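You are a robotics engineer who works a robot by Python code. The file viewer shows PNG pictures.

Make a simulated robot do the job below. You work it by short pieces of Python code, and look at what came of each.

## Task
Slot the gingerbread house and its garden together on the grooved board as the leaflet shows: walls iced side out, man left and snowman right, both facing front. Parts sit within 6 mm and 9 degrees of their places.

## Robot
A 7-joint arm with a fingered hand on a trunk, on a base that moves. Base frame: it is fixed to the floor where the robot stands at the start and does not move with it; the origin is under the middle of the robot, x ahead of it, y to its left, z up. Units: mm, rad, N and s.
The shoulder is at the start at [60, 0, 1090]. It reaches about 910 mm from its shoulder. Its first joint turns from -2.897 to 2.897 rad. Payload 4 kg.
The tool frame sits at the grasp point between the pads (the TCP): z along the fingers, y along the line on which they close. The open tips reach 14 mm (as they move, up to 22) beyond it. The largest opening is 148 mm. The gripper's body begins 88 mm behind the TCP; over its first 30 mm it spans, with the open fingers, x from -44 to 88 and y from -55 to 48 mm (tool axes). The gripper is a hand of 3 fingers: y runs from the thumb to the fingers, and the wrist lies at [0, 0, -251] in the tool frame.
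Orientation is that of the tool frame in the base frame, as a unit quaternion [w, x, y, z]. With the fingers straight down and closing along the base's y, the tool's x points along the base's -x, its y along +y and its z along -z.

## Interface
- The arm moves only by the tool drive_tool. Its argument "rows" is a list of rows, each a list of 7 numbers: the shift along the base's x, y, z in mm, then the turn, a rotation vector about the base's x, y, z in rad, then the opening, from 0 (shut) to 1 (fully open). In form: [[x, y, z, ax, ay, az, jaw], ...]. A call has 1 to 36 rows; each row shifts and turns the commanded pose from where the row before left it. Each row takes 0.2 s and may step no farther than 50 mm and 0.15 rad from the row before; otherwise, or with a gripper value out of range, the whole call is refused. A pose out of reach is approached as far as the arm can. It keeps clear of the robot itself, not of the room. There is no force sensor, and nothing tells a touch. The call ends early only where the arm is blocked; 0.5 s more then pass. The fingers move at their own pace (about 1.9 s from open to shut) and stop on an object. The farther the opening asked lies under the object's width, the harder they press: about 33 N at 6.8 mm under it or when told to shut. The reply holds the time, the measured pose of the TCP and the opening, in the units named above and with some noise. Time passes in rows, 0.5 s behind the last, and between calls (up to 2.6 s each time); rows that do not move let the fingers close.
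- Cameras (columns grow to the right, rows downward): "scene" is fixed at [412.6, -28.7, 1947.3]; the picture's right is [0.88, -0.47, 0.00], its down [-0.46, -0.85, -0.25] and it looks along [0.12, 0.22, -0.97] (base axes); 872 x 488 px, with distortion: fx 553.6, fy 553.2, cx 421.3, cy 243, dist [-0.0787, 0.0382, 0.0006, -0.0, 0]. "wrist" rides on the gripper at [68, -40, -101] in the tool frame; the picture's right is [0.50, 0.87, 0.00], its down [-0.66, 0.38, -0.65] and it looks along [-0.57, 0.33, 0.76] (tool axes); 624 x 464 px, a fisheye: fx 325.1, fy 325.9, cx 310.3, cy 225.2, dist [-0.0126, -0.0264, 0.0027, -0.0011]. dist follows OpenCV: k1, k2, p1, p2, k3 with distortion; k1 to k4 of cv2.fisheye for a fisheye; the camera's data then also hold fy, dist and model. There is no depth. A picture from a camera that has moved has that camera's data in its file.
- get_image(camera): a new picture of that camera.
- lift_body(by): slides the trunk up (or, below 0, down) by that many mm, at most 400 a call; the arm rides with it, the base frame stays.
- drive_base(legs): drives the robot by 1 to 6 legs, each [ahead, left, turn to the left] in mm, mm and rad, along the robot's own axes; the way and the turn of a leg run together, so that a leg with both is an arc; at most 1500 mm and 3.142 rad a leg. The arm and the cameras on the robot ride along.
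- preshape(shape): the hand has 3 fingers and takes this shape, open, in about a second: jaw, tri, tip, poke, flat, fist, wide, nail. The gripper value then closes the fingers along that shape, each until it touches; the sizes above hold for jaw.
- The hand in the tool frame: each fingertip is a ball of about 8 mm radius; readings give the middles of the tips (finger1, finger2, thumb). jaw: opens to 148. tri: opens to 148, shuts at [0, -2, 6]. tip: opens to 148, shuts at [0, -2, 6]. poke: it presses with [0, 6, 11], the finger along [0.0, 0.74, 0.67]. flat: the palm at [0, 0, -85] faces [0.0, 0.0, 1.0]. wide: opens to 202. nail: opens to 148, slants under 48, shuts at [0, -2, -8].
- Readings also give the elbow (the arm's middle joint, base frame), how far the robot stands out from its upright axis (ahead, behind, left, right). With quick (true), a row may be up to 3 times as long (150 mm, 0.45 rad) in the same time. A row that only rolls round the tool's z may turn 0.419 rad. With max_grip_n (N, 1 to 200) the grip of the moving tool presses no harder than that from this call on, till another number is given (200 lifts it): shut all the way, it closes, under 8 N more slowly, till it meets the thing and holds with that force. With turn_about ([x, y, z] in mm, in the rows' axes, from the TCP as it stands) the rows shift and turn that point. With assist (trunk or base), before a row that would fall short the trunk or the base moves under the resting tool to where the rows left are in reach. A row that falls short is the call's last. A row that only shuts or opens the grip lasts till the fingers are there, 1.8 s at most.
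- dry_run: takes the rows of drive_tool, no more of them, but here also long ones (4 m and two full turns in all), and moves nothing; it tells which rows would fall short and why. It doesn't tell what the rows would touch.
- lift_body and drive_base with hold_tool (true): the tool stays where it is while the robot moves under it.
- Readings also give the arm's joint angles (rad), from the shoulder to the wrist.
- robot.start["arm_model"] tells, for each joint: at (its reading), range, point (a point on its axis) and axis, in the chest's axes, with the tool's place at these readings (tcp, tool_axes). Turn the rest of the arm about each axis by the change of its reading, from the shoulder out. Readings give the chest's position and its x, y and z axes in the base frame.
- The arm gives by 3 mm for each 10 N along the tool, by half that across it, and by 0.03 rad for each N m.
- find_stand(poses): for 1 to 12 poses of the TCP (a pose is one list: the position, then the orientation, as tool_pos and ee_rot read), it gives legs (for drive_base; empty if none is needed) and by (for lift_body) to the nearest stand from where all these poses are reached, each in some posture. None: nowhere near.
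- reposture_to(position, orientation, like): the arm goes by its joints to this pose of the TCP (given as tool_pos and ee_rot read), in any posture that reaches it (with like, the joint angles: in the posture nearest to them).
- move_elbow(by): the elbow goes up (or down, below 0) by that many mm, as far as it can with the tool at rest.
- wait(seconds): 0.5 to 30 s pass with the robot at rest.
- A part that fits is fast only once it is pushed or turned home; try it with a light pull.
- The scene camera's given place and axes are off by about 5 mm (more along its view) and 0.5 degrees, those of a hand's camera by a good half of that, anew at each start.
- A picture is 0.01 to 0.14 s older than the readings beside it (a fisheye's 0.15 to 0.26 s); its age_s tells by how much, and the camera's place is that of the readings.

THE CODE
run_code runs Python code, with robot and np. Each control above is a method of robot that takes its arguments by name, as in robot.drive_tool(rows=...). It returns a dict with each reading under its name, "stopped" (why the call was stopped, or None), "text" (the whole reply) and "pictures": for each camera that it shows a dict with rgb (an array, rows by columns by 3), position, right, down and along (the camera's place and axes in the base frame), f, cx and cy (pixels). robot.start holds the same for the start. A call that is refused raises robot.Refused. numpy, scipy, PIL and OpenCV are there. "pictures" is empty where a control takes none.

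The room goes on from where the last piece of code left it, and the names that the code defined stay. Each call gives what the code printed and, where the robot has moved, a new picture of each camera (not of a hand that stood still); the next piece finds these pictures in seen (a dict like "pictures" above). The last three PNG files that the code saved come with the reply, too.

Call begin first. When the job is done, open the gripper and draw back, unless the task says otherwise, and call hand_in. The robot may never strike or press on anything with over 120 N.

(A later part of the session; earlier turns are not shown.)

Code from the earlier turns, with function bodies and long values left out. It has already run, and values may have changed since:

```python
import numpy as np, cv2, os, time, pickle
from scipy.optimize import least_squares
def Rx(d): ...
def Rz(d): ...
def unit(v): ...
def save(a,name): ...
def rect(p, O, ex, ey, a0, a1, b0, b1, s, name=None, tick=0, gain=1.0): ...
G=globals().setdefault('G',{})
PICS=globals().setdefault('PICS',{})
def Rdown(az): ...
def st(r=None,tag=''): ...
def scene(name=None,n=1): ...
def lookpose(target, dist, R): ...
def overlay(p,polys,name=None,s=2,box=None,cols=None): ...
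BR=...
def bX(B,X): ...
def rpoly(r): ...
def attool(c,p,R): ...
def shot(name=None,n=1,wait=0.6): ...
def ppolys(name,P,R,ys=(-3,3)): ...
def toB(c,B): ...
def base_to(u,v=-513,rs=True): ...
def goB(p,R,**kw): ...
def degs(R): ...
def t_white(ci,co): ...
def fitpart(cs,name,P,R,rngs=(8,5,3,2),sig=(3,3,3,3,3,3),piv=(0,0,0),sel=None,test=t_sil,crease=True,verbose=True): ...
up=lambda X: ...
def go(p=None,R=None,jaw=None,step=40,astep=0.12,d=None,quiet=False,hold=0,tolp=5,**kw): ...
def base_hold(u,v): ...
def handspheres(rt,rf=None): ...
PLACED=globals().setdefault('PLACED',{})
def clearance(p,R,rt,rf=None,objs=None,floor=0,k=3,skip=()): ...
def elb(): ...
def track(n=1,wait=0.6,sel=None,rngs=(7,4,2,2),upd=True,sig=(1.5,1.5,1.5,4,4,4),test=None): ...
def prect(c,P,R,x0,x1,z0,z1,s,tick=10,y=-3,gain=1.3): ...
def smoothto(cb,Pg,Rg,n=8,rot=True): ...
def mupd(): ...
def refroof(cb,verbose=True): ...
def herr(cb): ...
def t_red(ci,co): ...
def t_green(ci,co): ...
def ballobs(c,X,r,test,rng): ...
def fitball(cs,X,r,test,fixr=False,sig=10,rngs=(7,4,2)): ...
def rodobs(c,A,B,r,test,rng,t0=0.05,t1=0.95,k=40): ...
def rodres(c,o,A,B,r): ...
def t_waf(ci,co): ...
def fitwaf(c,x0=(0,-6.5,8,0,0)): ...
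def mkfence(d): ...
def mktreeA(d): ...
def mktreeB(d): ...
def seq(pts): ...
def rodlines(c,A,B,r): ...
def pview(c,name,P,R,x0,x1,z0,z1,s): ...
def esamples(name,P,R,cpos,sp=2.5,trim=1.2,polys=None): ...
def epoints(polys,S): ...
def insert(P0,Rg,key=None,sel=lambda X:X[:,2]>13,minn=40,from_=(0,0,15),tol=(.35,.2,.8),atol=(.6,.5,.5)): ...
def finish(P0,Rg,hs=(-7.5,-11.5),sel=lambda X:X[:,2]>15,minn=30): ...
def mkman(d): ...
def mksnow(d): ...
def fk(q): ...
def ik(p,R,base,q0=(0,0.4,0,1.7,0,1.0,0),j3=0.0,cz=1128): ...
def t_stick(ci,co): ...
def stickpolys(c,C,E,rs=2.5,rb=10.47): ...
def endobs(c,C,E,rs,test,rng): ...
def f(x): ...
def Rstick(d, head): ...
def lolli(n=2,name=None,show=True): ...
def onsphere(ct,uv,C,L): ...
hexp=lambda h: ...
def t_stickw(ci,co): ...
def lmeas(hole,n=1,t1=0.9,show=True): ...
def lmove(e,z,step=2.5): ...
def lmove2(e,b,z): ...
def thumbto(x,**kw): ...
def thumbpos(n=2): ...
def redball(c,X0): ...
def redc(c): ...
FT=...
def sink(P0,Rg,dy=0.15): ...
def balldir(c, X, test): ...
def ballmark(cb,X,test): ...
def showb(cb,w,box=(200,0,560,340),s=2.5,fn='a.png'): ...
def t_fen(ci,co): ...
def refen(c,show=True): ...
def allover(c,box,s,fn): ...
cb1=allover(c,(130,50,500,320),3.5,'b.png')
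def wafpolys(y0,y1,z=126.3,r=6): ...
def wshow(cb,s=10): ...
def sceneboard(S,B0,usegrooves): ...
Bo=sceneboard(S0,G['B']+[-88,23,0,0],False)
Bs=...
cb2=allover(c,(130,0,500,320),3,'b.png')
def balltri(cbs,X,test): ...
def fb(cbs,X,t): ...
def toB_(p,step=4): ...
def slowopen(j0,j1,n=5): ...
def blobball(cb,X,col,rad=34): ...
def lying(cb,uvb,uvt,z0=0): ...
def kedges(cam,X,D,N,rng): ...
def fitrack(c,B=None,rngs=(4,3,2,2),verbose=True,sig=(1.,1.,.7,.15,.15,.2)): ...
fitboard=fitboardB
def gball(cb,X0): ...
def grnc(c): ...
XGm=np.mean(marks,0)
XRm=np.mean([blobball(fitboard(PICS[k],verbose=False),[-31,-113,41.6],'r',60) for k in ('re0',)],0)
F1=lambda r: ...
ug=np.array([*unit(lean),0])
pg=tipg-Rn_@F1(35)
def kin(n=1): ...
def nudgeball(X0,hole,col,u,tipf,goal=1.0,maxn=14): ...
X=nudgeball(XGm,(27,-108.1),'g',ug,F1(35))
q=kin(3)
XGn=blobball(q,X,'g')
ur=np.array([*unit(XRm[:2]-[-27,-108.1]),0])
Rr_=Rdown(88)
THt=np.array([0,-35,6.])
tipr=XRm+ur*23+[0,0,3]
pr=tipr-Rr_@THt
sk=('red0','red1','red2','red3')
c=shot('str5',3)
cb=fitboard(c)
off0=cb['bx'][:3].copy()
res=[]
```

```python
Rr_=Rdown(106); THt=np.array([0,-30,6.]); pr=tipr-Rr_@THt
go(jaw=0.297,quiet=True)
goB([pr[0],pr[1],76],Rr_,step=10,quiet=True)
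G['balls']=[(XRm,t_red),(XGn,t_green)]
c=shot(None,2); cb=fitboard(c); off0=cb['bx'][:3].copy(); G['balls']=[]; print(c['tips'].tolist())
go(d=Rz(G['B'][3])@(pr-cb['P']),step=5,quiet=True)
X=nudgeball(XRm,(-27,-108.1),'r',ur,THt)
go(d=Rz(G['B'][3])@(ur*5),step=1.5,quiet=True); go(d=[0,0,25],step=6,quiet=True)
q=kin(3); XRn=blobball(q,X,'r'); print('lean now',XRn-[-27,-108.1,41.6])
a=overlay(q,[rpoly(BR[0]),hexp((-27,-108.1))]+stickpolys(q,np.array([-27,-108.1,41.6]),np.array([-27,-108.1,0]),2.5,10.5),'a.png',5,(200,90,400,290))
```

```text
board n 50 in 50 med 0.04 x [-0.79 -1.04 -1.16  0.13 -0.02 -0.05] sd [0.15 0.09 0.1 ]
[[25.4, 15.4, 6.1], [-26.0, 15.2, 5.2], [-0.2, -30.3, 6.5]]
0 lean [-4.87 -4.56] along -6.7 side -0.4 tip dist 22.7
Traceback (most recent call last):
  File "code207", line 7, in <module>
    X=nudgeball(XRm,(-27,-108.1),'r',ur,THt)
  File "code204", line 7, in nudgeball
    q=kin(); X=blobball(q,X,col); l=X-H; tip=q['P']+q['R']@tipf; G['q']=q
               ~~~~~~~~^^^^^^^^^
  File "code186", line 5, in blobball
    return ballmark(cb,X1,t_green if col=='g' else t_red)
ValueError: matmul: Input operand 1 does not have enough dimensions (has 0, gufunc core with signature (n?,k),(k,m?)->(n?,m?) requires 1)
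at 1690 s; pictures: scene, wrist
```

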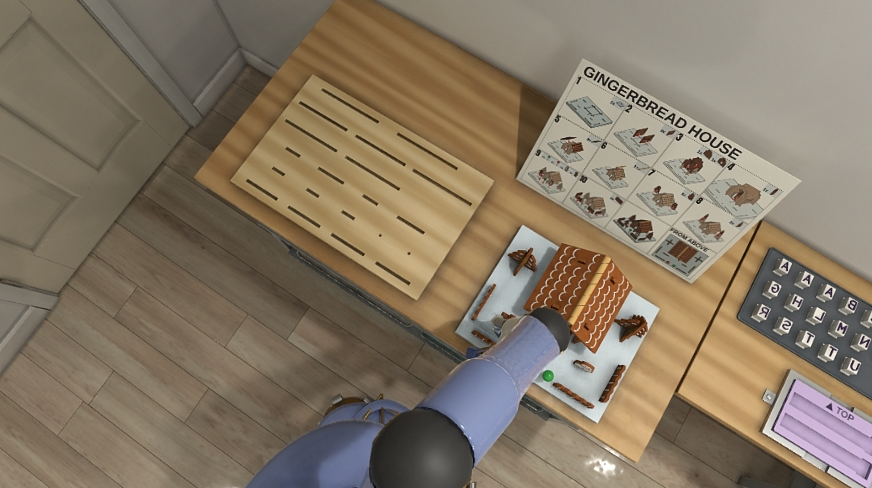

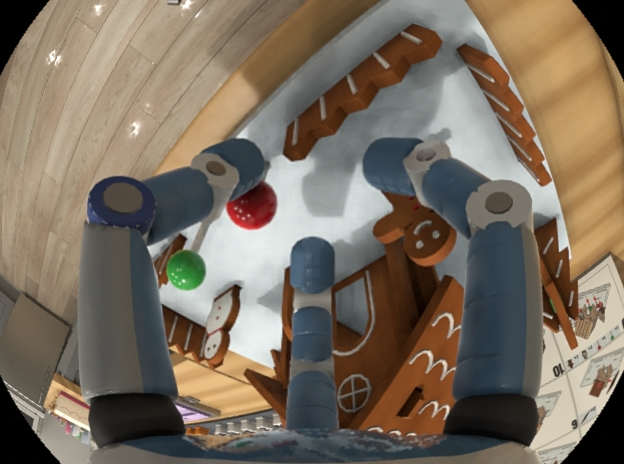

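```python
def rimball(q,X0,test,r=10.45):
    x=np.array(X0[:2],float)
    for rng in (7,4,2.5):
        o=ballobs(q,np.array([*x,41.6]),r,test,rng)
        if len(o)<10: raise RuntimeError('few')
        x=least_squares(lambda y:np.concatenate([(np.linalg.norm(np.cross(o,np.array([*y,41.6])-q['position']),axis=1)-r)/.2,(y-x)/4]),x,loss='soft_l1').x
    return np.array([*x,41.6])
def kin2(n=1):
    c=shot(None,n); q=toB(c,G['B']); q=attool(c,q['P']+off0,q['R']); d=XGn-rimball(q,XGn,t_green); return attool(c,q['P']+d,q['R'])
X=XRm.copy(); H=np.array([-27,-108.1,41.6]); u=ur; sv=np.array([-u[1],u[0],0]); goal=0.9
for k in range(12):
    q=kin2(); X=rimball(q,X,t_red); l=X-H; tip=q['P']+q['R']@THt; along=-(l@u); side=l@sv
    print(k,'lean',l[:2],'along %.1f side %.1f'%(along,side),'tip dist %.1f'%np.linalg.norm(tip-X),'lat %.1f'%((tip-X)@sv))
    if along>goal or abs(side)>3.5: break
    s=min(1.3,max(goal+0.4-along,0.8)); lat=(tip-X)@sv
    go(d=Rz(G['B'][3])@(-u*s-sv*np.clip(0.5*(lat-1.5*side),-1,1)),step=1.0,quiet=True)
go(d=Rz(G['B'][3])@(ur*5),step=1.5,quiet=True); go(d=[0,0,28],step=6,quiet=True)
q=kin2(3); XRn=rimball(q,X,t_red); print('lean now',XRn-H)
a=overlay(q,[rpoly(BR[0]),hexp((-27,-108.1))]+stickpolys(q,H,np.array([-27,-108.1,0]),2.5,10.5),'a.png',5,(170,90,370,290))
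```

```text
0 lean [-4.77 -4.58] along -6.6 side -0.4 tip dist 19.1 lat 0.3
1 lean [-4.7  -4.45] along -6.5 side -0.4 tip dist 17.9 lat -0.6
2 lean [-4.43 -4.02] along -6.0 side -0.5 tip dist 19.2 lat -1.0
3 lean [-3.02 -3.33] along -4.5 side 0.1 tip dist 18.5 lat -0.9
4 lean [-1.33 -2.68] along -2.9 side 0.9 tip dist 18.1 lat -1.0
5 lean [ 0.35 -2.54] along -1.6 side 2.0 tip dist 18.7 lat -1.4
6 lean [ 1.99 -1.36] along 0.4 side 2.4 tip dist 17.8 lat -0.0
7 lean [ 2.45 -1.13] along 0.9 side 2.6 tip dist 19.4 lat 0.0
8 lean [ 3.69 -0.81] along 1.9 side 3.2 tip dist 18.9 lat 0.7
lean now [ 3.63 -0.8   0.  ]
at 1703 s; pictures: scene, wrist, a.png
```

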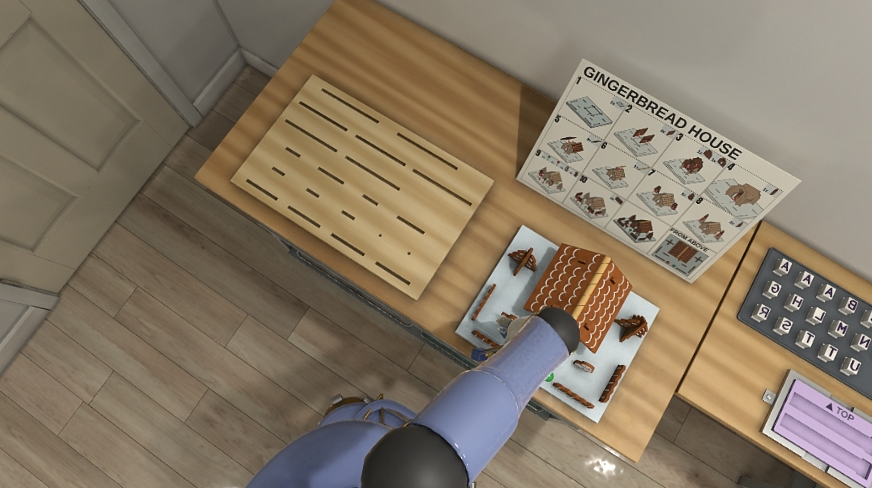

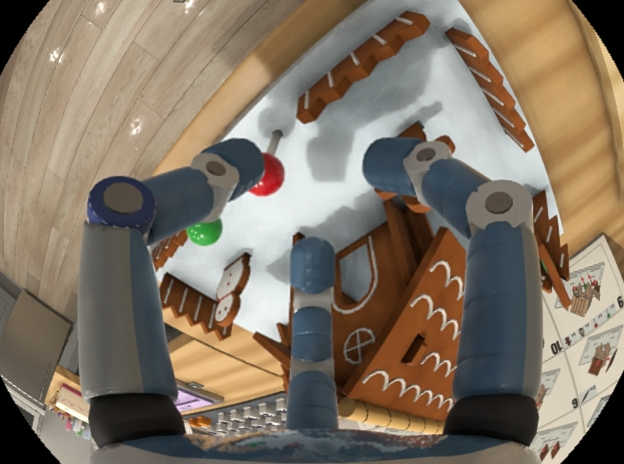

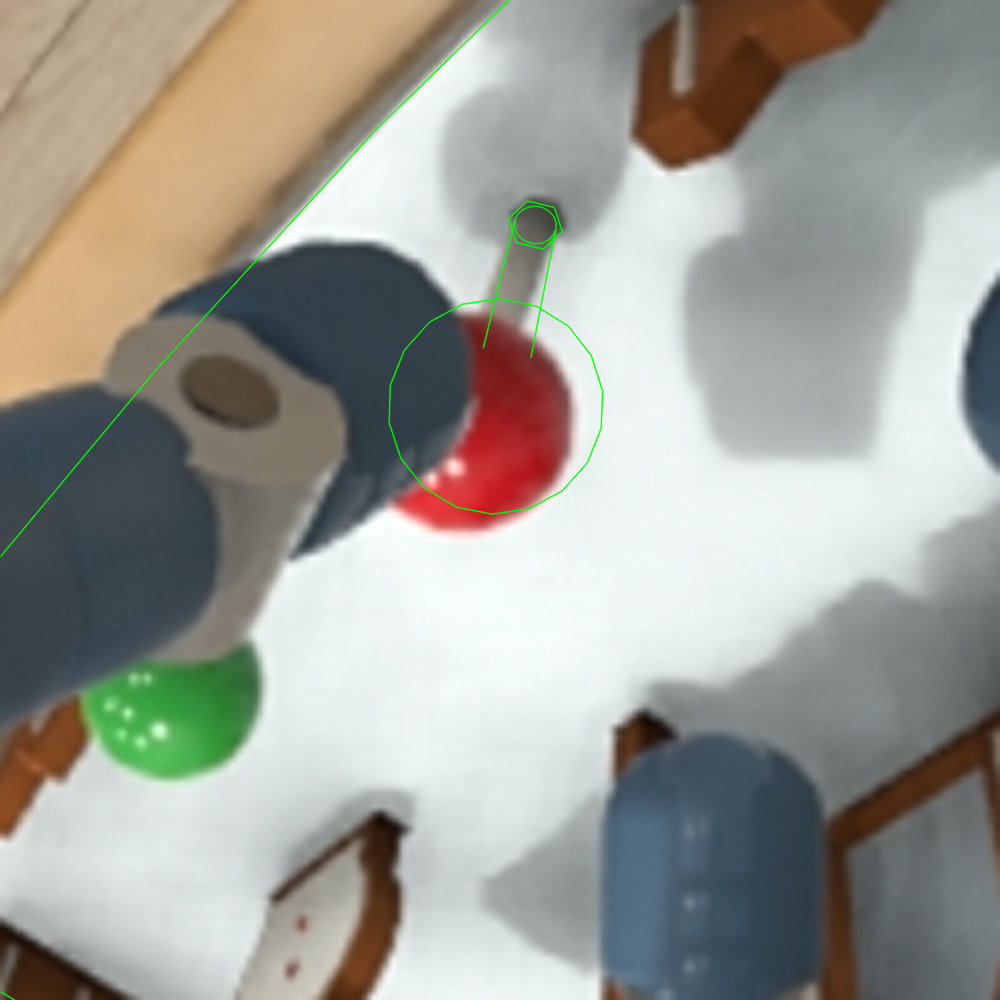

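```python
go(d=[0,-10,60],step=15,quiet=True); go([G['p'][0],-150,1100],step=25,quiet=True)
go([20,-150,1100],Rdown(150),jaw=1.0,quiet=True)
base_hold(50,-620)
Rv=Rx(-5)@Rdown(150); pv=lookpose(bX(G['B'],[0,60,70]),300,Rv); pv[2]=1100; pv[1]-=35
go(pv,Rv,quiet=True); robot.wait(seconds=15)
for k in list(PLACED):
    if PLACED[k][0]=='lolli': PLACED.pop(k)
c=shot('fin4',4); cb4=allover(c,(130,10,500,330),3,'b.png')
go([pv[0],-230,1100],Rdown(150),quiet=True); base_hold(50,-700)
Rv=Rx(15)@Rdown(150); pv=lookpose(bX(G['B'],[0,-45,25]),330,Rv); go(pv,Rv,quiet=True)
c=shot('fin5',4); cb5=allover(c,(130,120,500,380),3.5,'a.png')
print('red',fb([cb4,cb5],XRn,t_red)[0]-[-27,-108.1,0],'green',fb([cb4,cb5],XGn,t_green)[0]-[27,-108.1,0])
for k,(Pg,Rg) in FT.items():
    Pm,Rm=fitpart([cb4,cb5],'fence',np.array(Pg),Rg,sig=(1,.5,2,2,2,.5),sel=up,test=t_white,verbose=False,rngs=(4,3,2)); print(k,Pm-Pg,degs(Rg.T@Rm))
for k in ('man','snow'):
    nm_,Pg,Rg=PLACED[k]; Pm,Rm=fitpart([cb4,cb5],nm_,Pg,Rg,sig=(1,.5,2,2,2,.5),sel=up,test=t_white,verbose=False,rngs=(4,3,2)); print(k,Pm-Pg,degs(Rg.T@Rm))
save(wshow(cb4),'c.png')
```

```text
base (array([  48.8 , -622.89]), np.float64(0.2511011263158877)) [  21.5  -150.23 1099.9 ]
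board n 52 in 52 med 0.06 x [-0.23  0.08 -0.1  -0.02  0.11  0.06] sd [0.51 0.59 0.22]
base (array([  53.72, -697.23]), np.float64(-0.14996933027568887)) [  39.57 -228.35 1099.2 ]
board n 86 in 85 med 0.09 x [-0.43 -0.49  0.03  0.01  0.05  0.04] sd [0.48 0.17 0.26]
red [ 4.18 -0.72 42.08] green [ 1.23 -1.83 42.08]
fenR [ 0.21 -0.07 -0.97] [ 1.5  -0.08 -0.1 ]
fenFR [ 0.13  0.2  -0.66] [-0.12  0.34  0.17]
fenFL [ 0.42  0.08 -0.32] [0.2  0.22 0.12]
fenL [-0.07 -0.46 -0.04] [-0.25  0.28  0.01]
man [ 0.67  0.16 -0.01] [ 0.18 -0.1   0.13]
snow [ 0.82 -0.06  0.24] [-0.28  0.31  0.04]
at 1734 s; pictures: scene, wrist, b.png, a.png, c.png
```

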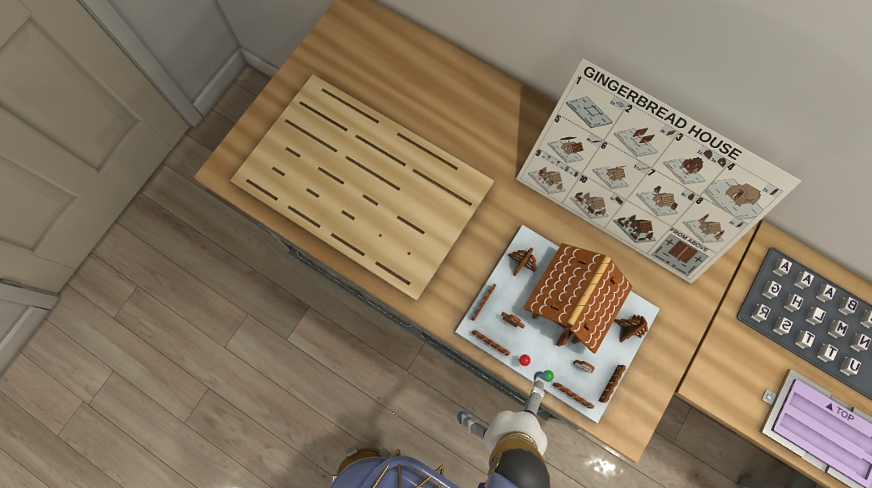

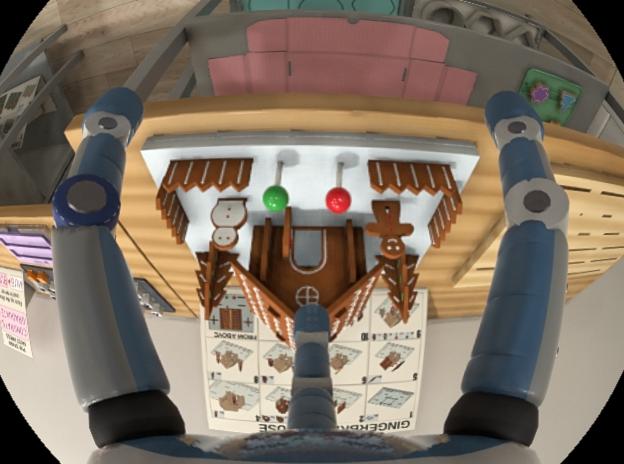

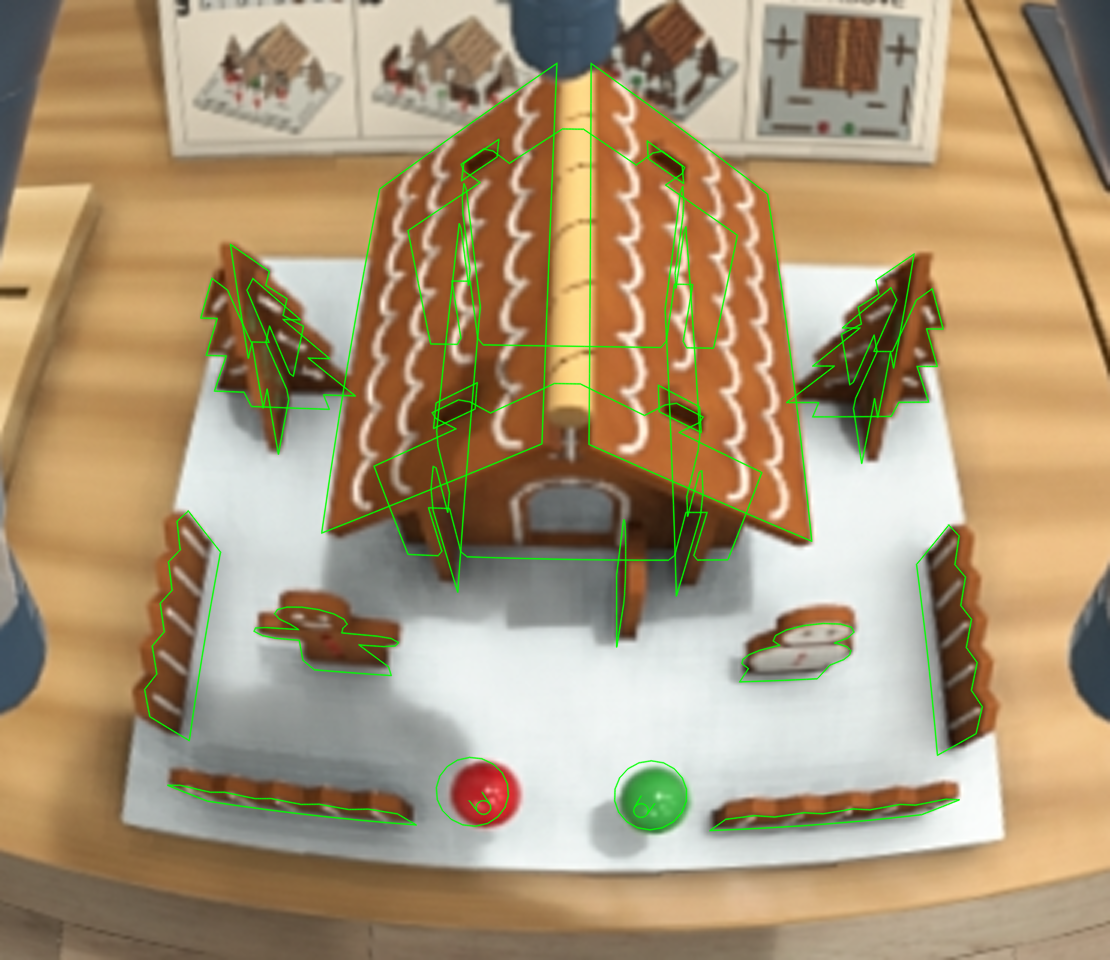

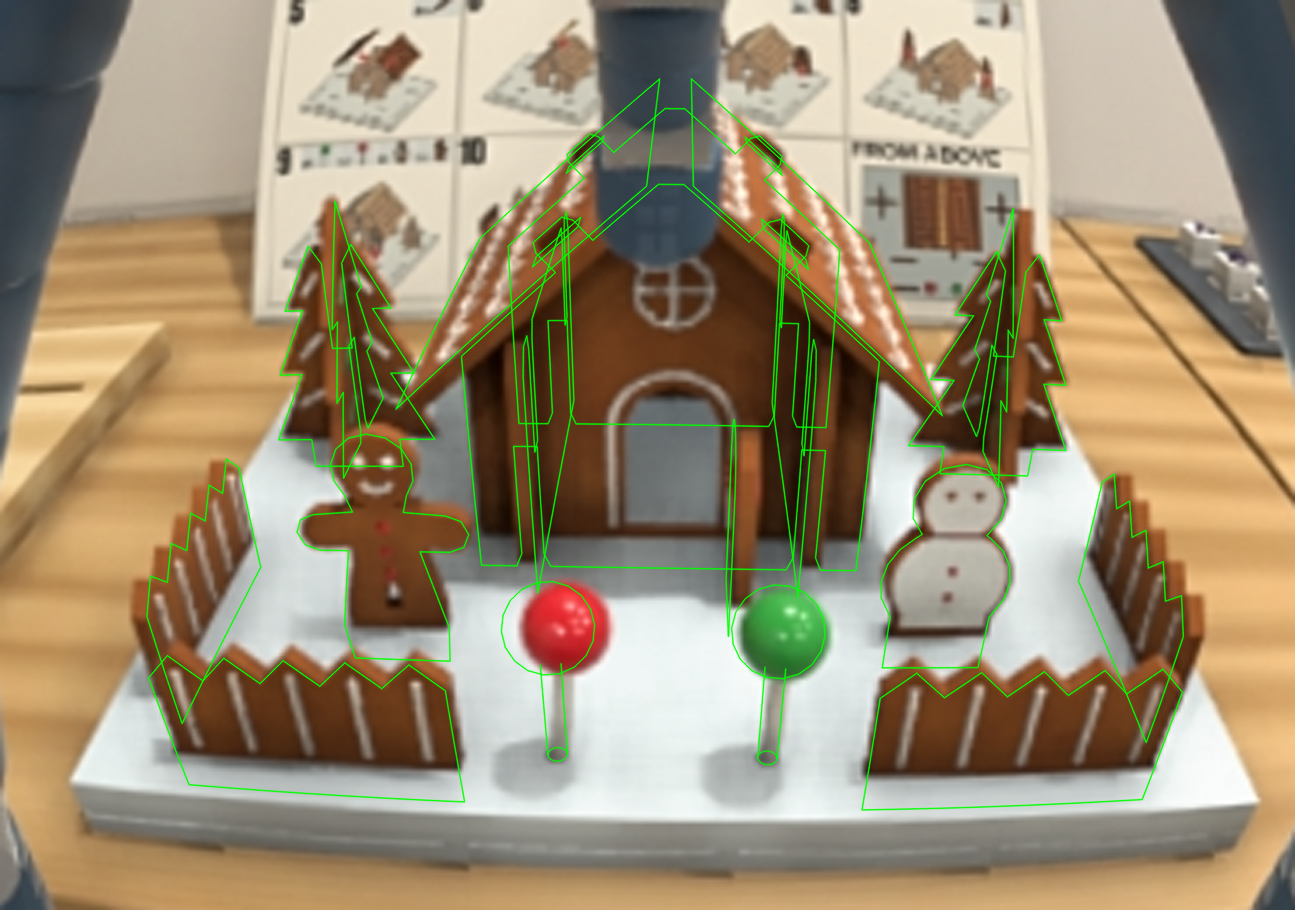

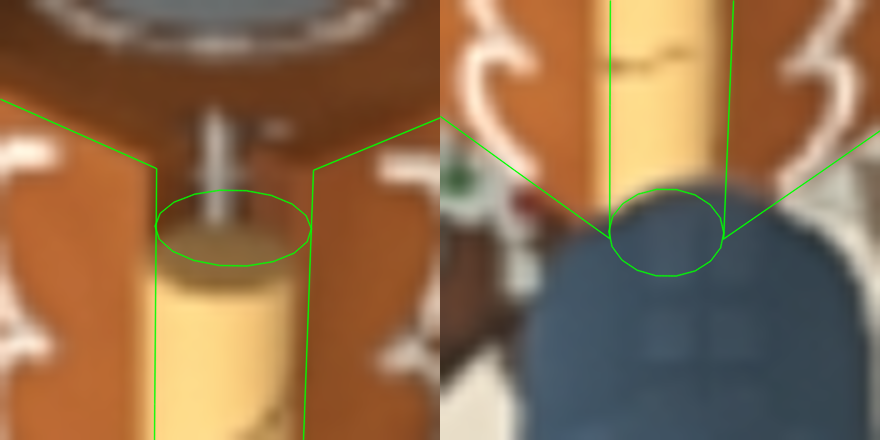

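```python
go(d=[0,0,125],step=25,quiet=True); base_hold(45,-560)
Rv=Rdown(150); pv=bX(G['B'],[0,45,0])+[0,79,0]; pv[2]=1100
go([pv[0],-40,1110],Rv,quiet=True); go([pv[0],45,1100],Rv,quiet=True)
c=shot('fin6',4); cb6=fitboard(c); print(cb6['position'])
ims=[rect(q,[0,0,126.3],[1,0,0],[0,1,0],-30,30,135,-45,5,None,tick=10) for q in (cb1,cb2,cb4,cb6)]
save(np.hstack(ims),'a.png'); save(wshow(cb6),'c.png')
```

```text
base (array([  39.02, -559.72]), np.float64(0.0792137877766406)) [  37.27 -234.63 1118.6 ]
board n 54 in 54 med 0.05 x [-0.17 -0.34 -0.6  -0.03  0.04  0.11] sd [0.58 0.53 0.18]
[  2.07 -14.18 338.15]
at 1743 s; pictures: scene, wrist, a.png, c.png
```

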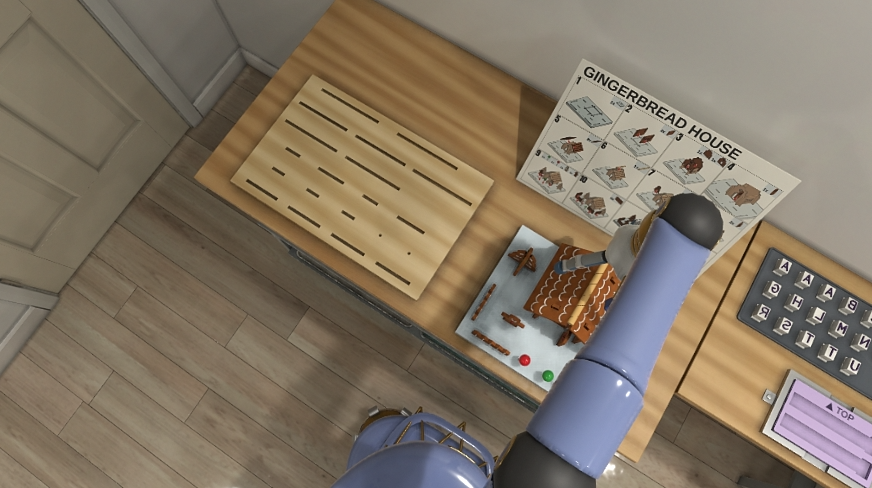

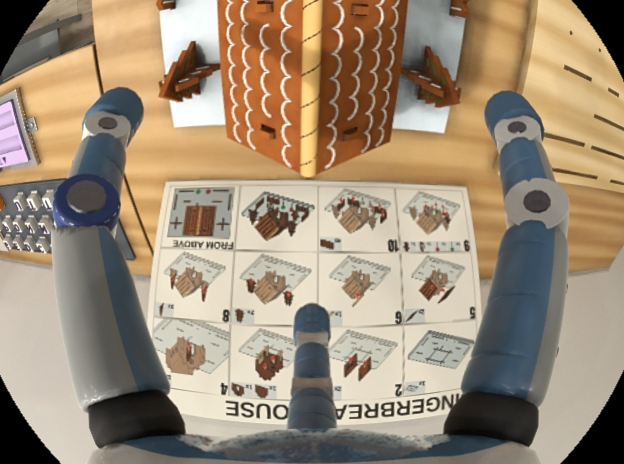

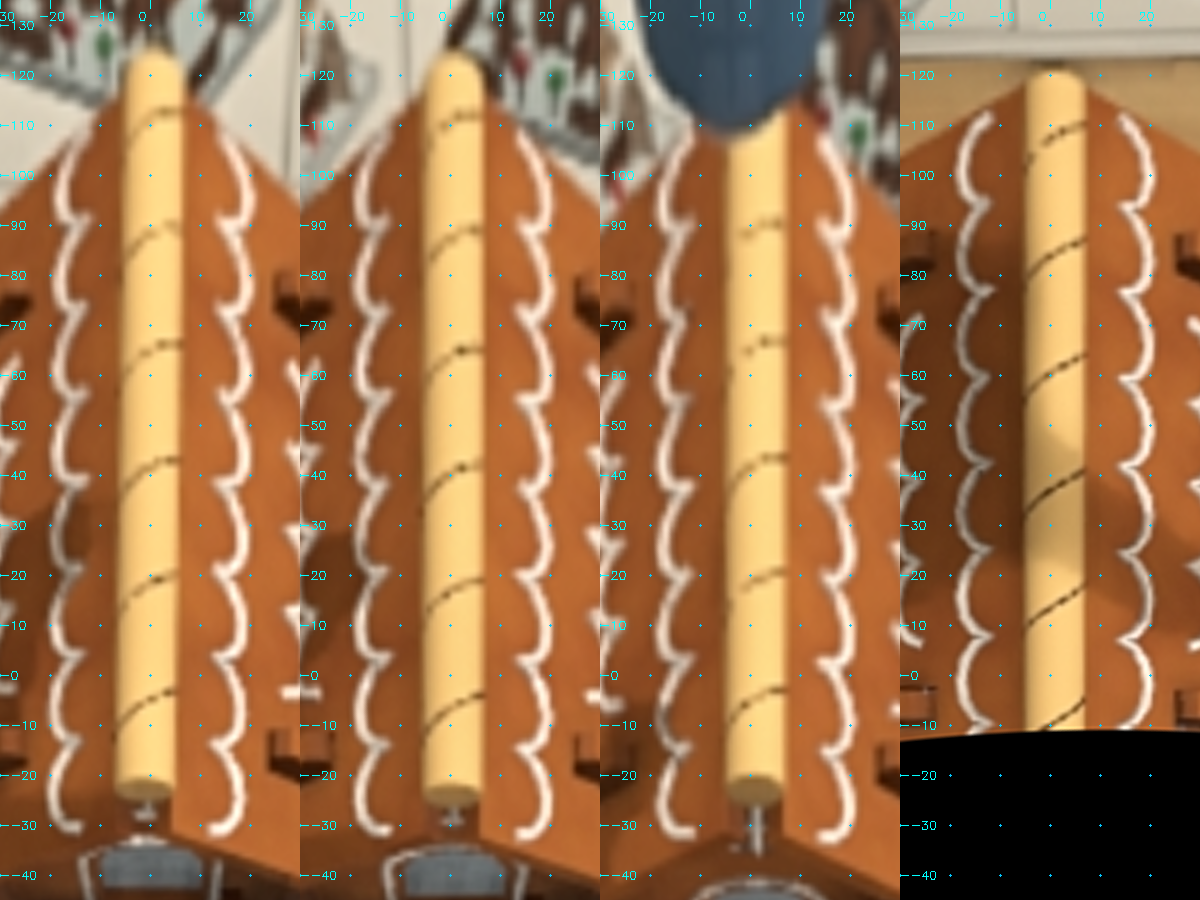

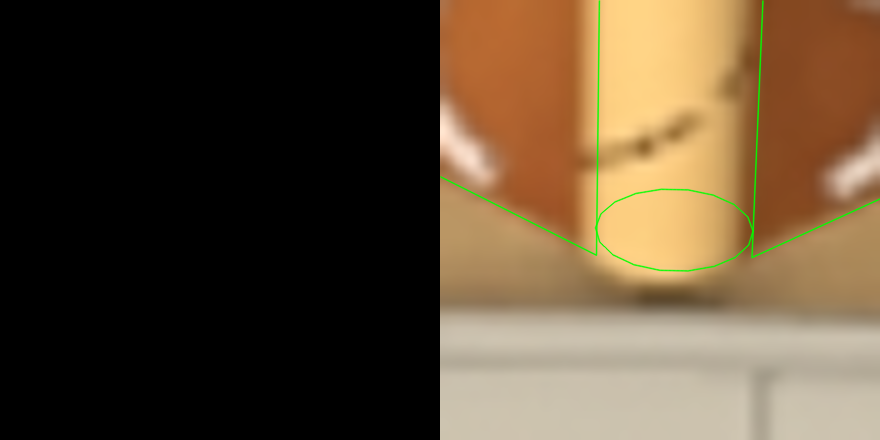

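```python
go([40,-60,1125],Rdown(150),quiet=True)
go([40,-200,1130],Rdown(130),jaw=1.0,quiet=True)
base_to(40,-780)
r=robot.wait(seconds=3); st(r)
S=scene('Send',4); Be=sceneboard(S,Bs,False); print('board from its start %.1f mm, turned %.1f deg'%(np.hypot(*(Be-Bo)[:2]),Be[3]-Bo[3]))
d=np.abs(S['rgb'].astype(float)-PICS['S0']['rgb']).mean(2); save(np.vstack([PICS['S0']['rgb'],S['rgb']]),'a.png')
```

```text
base (array([  38.15, -783.15]), np.float64(-0.321856668814936)) [  40.62 -421.47 1128.9 ]
 p [  40.67 -421.38 1128.9 ] err [0.05 0.09 0.  ] rot [0. 0. 0.] w 147.7 
[ 40.83 -17.52 859.51  -0.73] 145 0.038498382342601944
board from its start 44.1 mm, turned -0.3 deg
at 1751 s; pictures: scene, wrist, a.png
```

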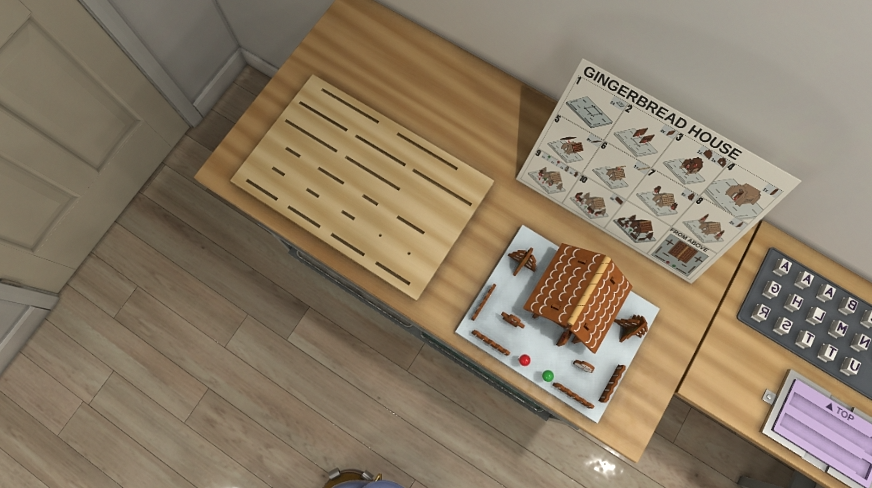

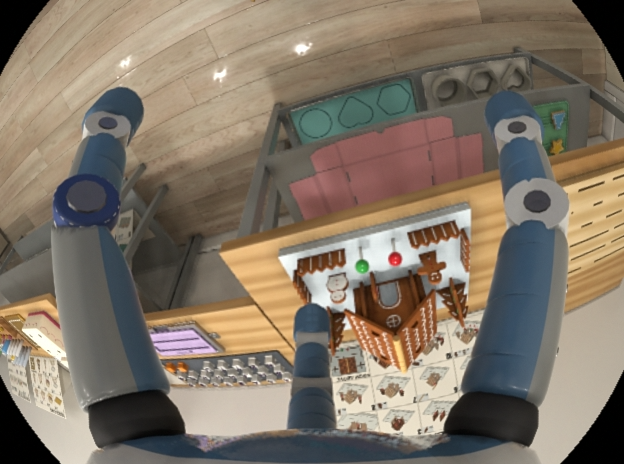

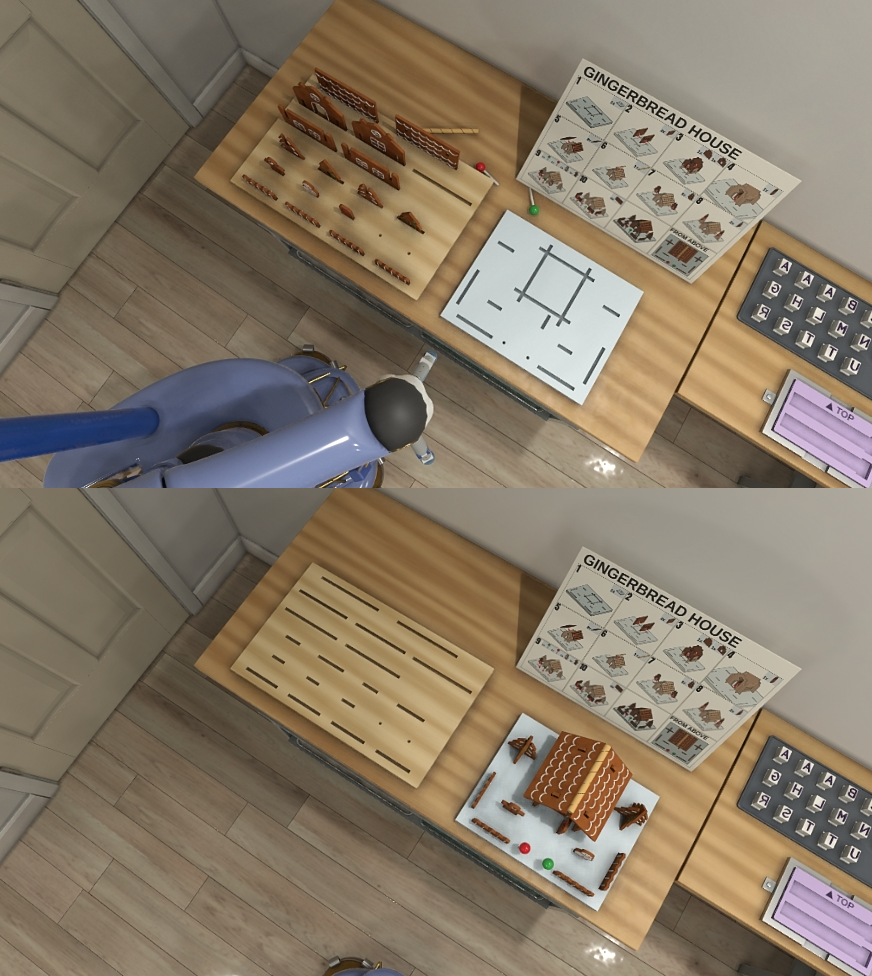

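Request:
hand_in()

```text
Handed in.
```

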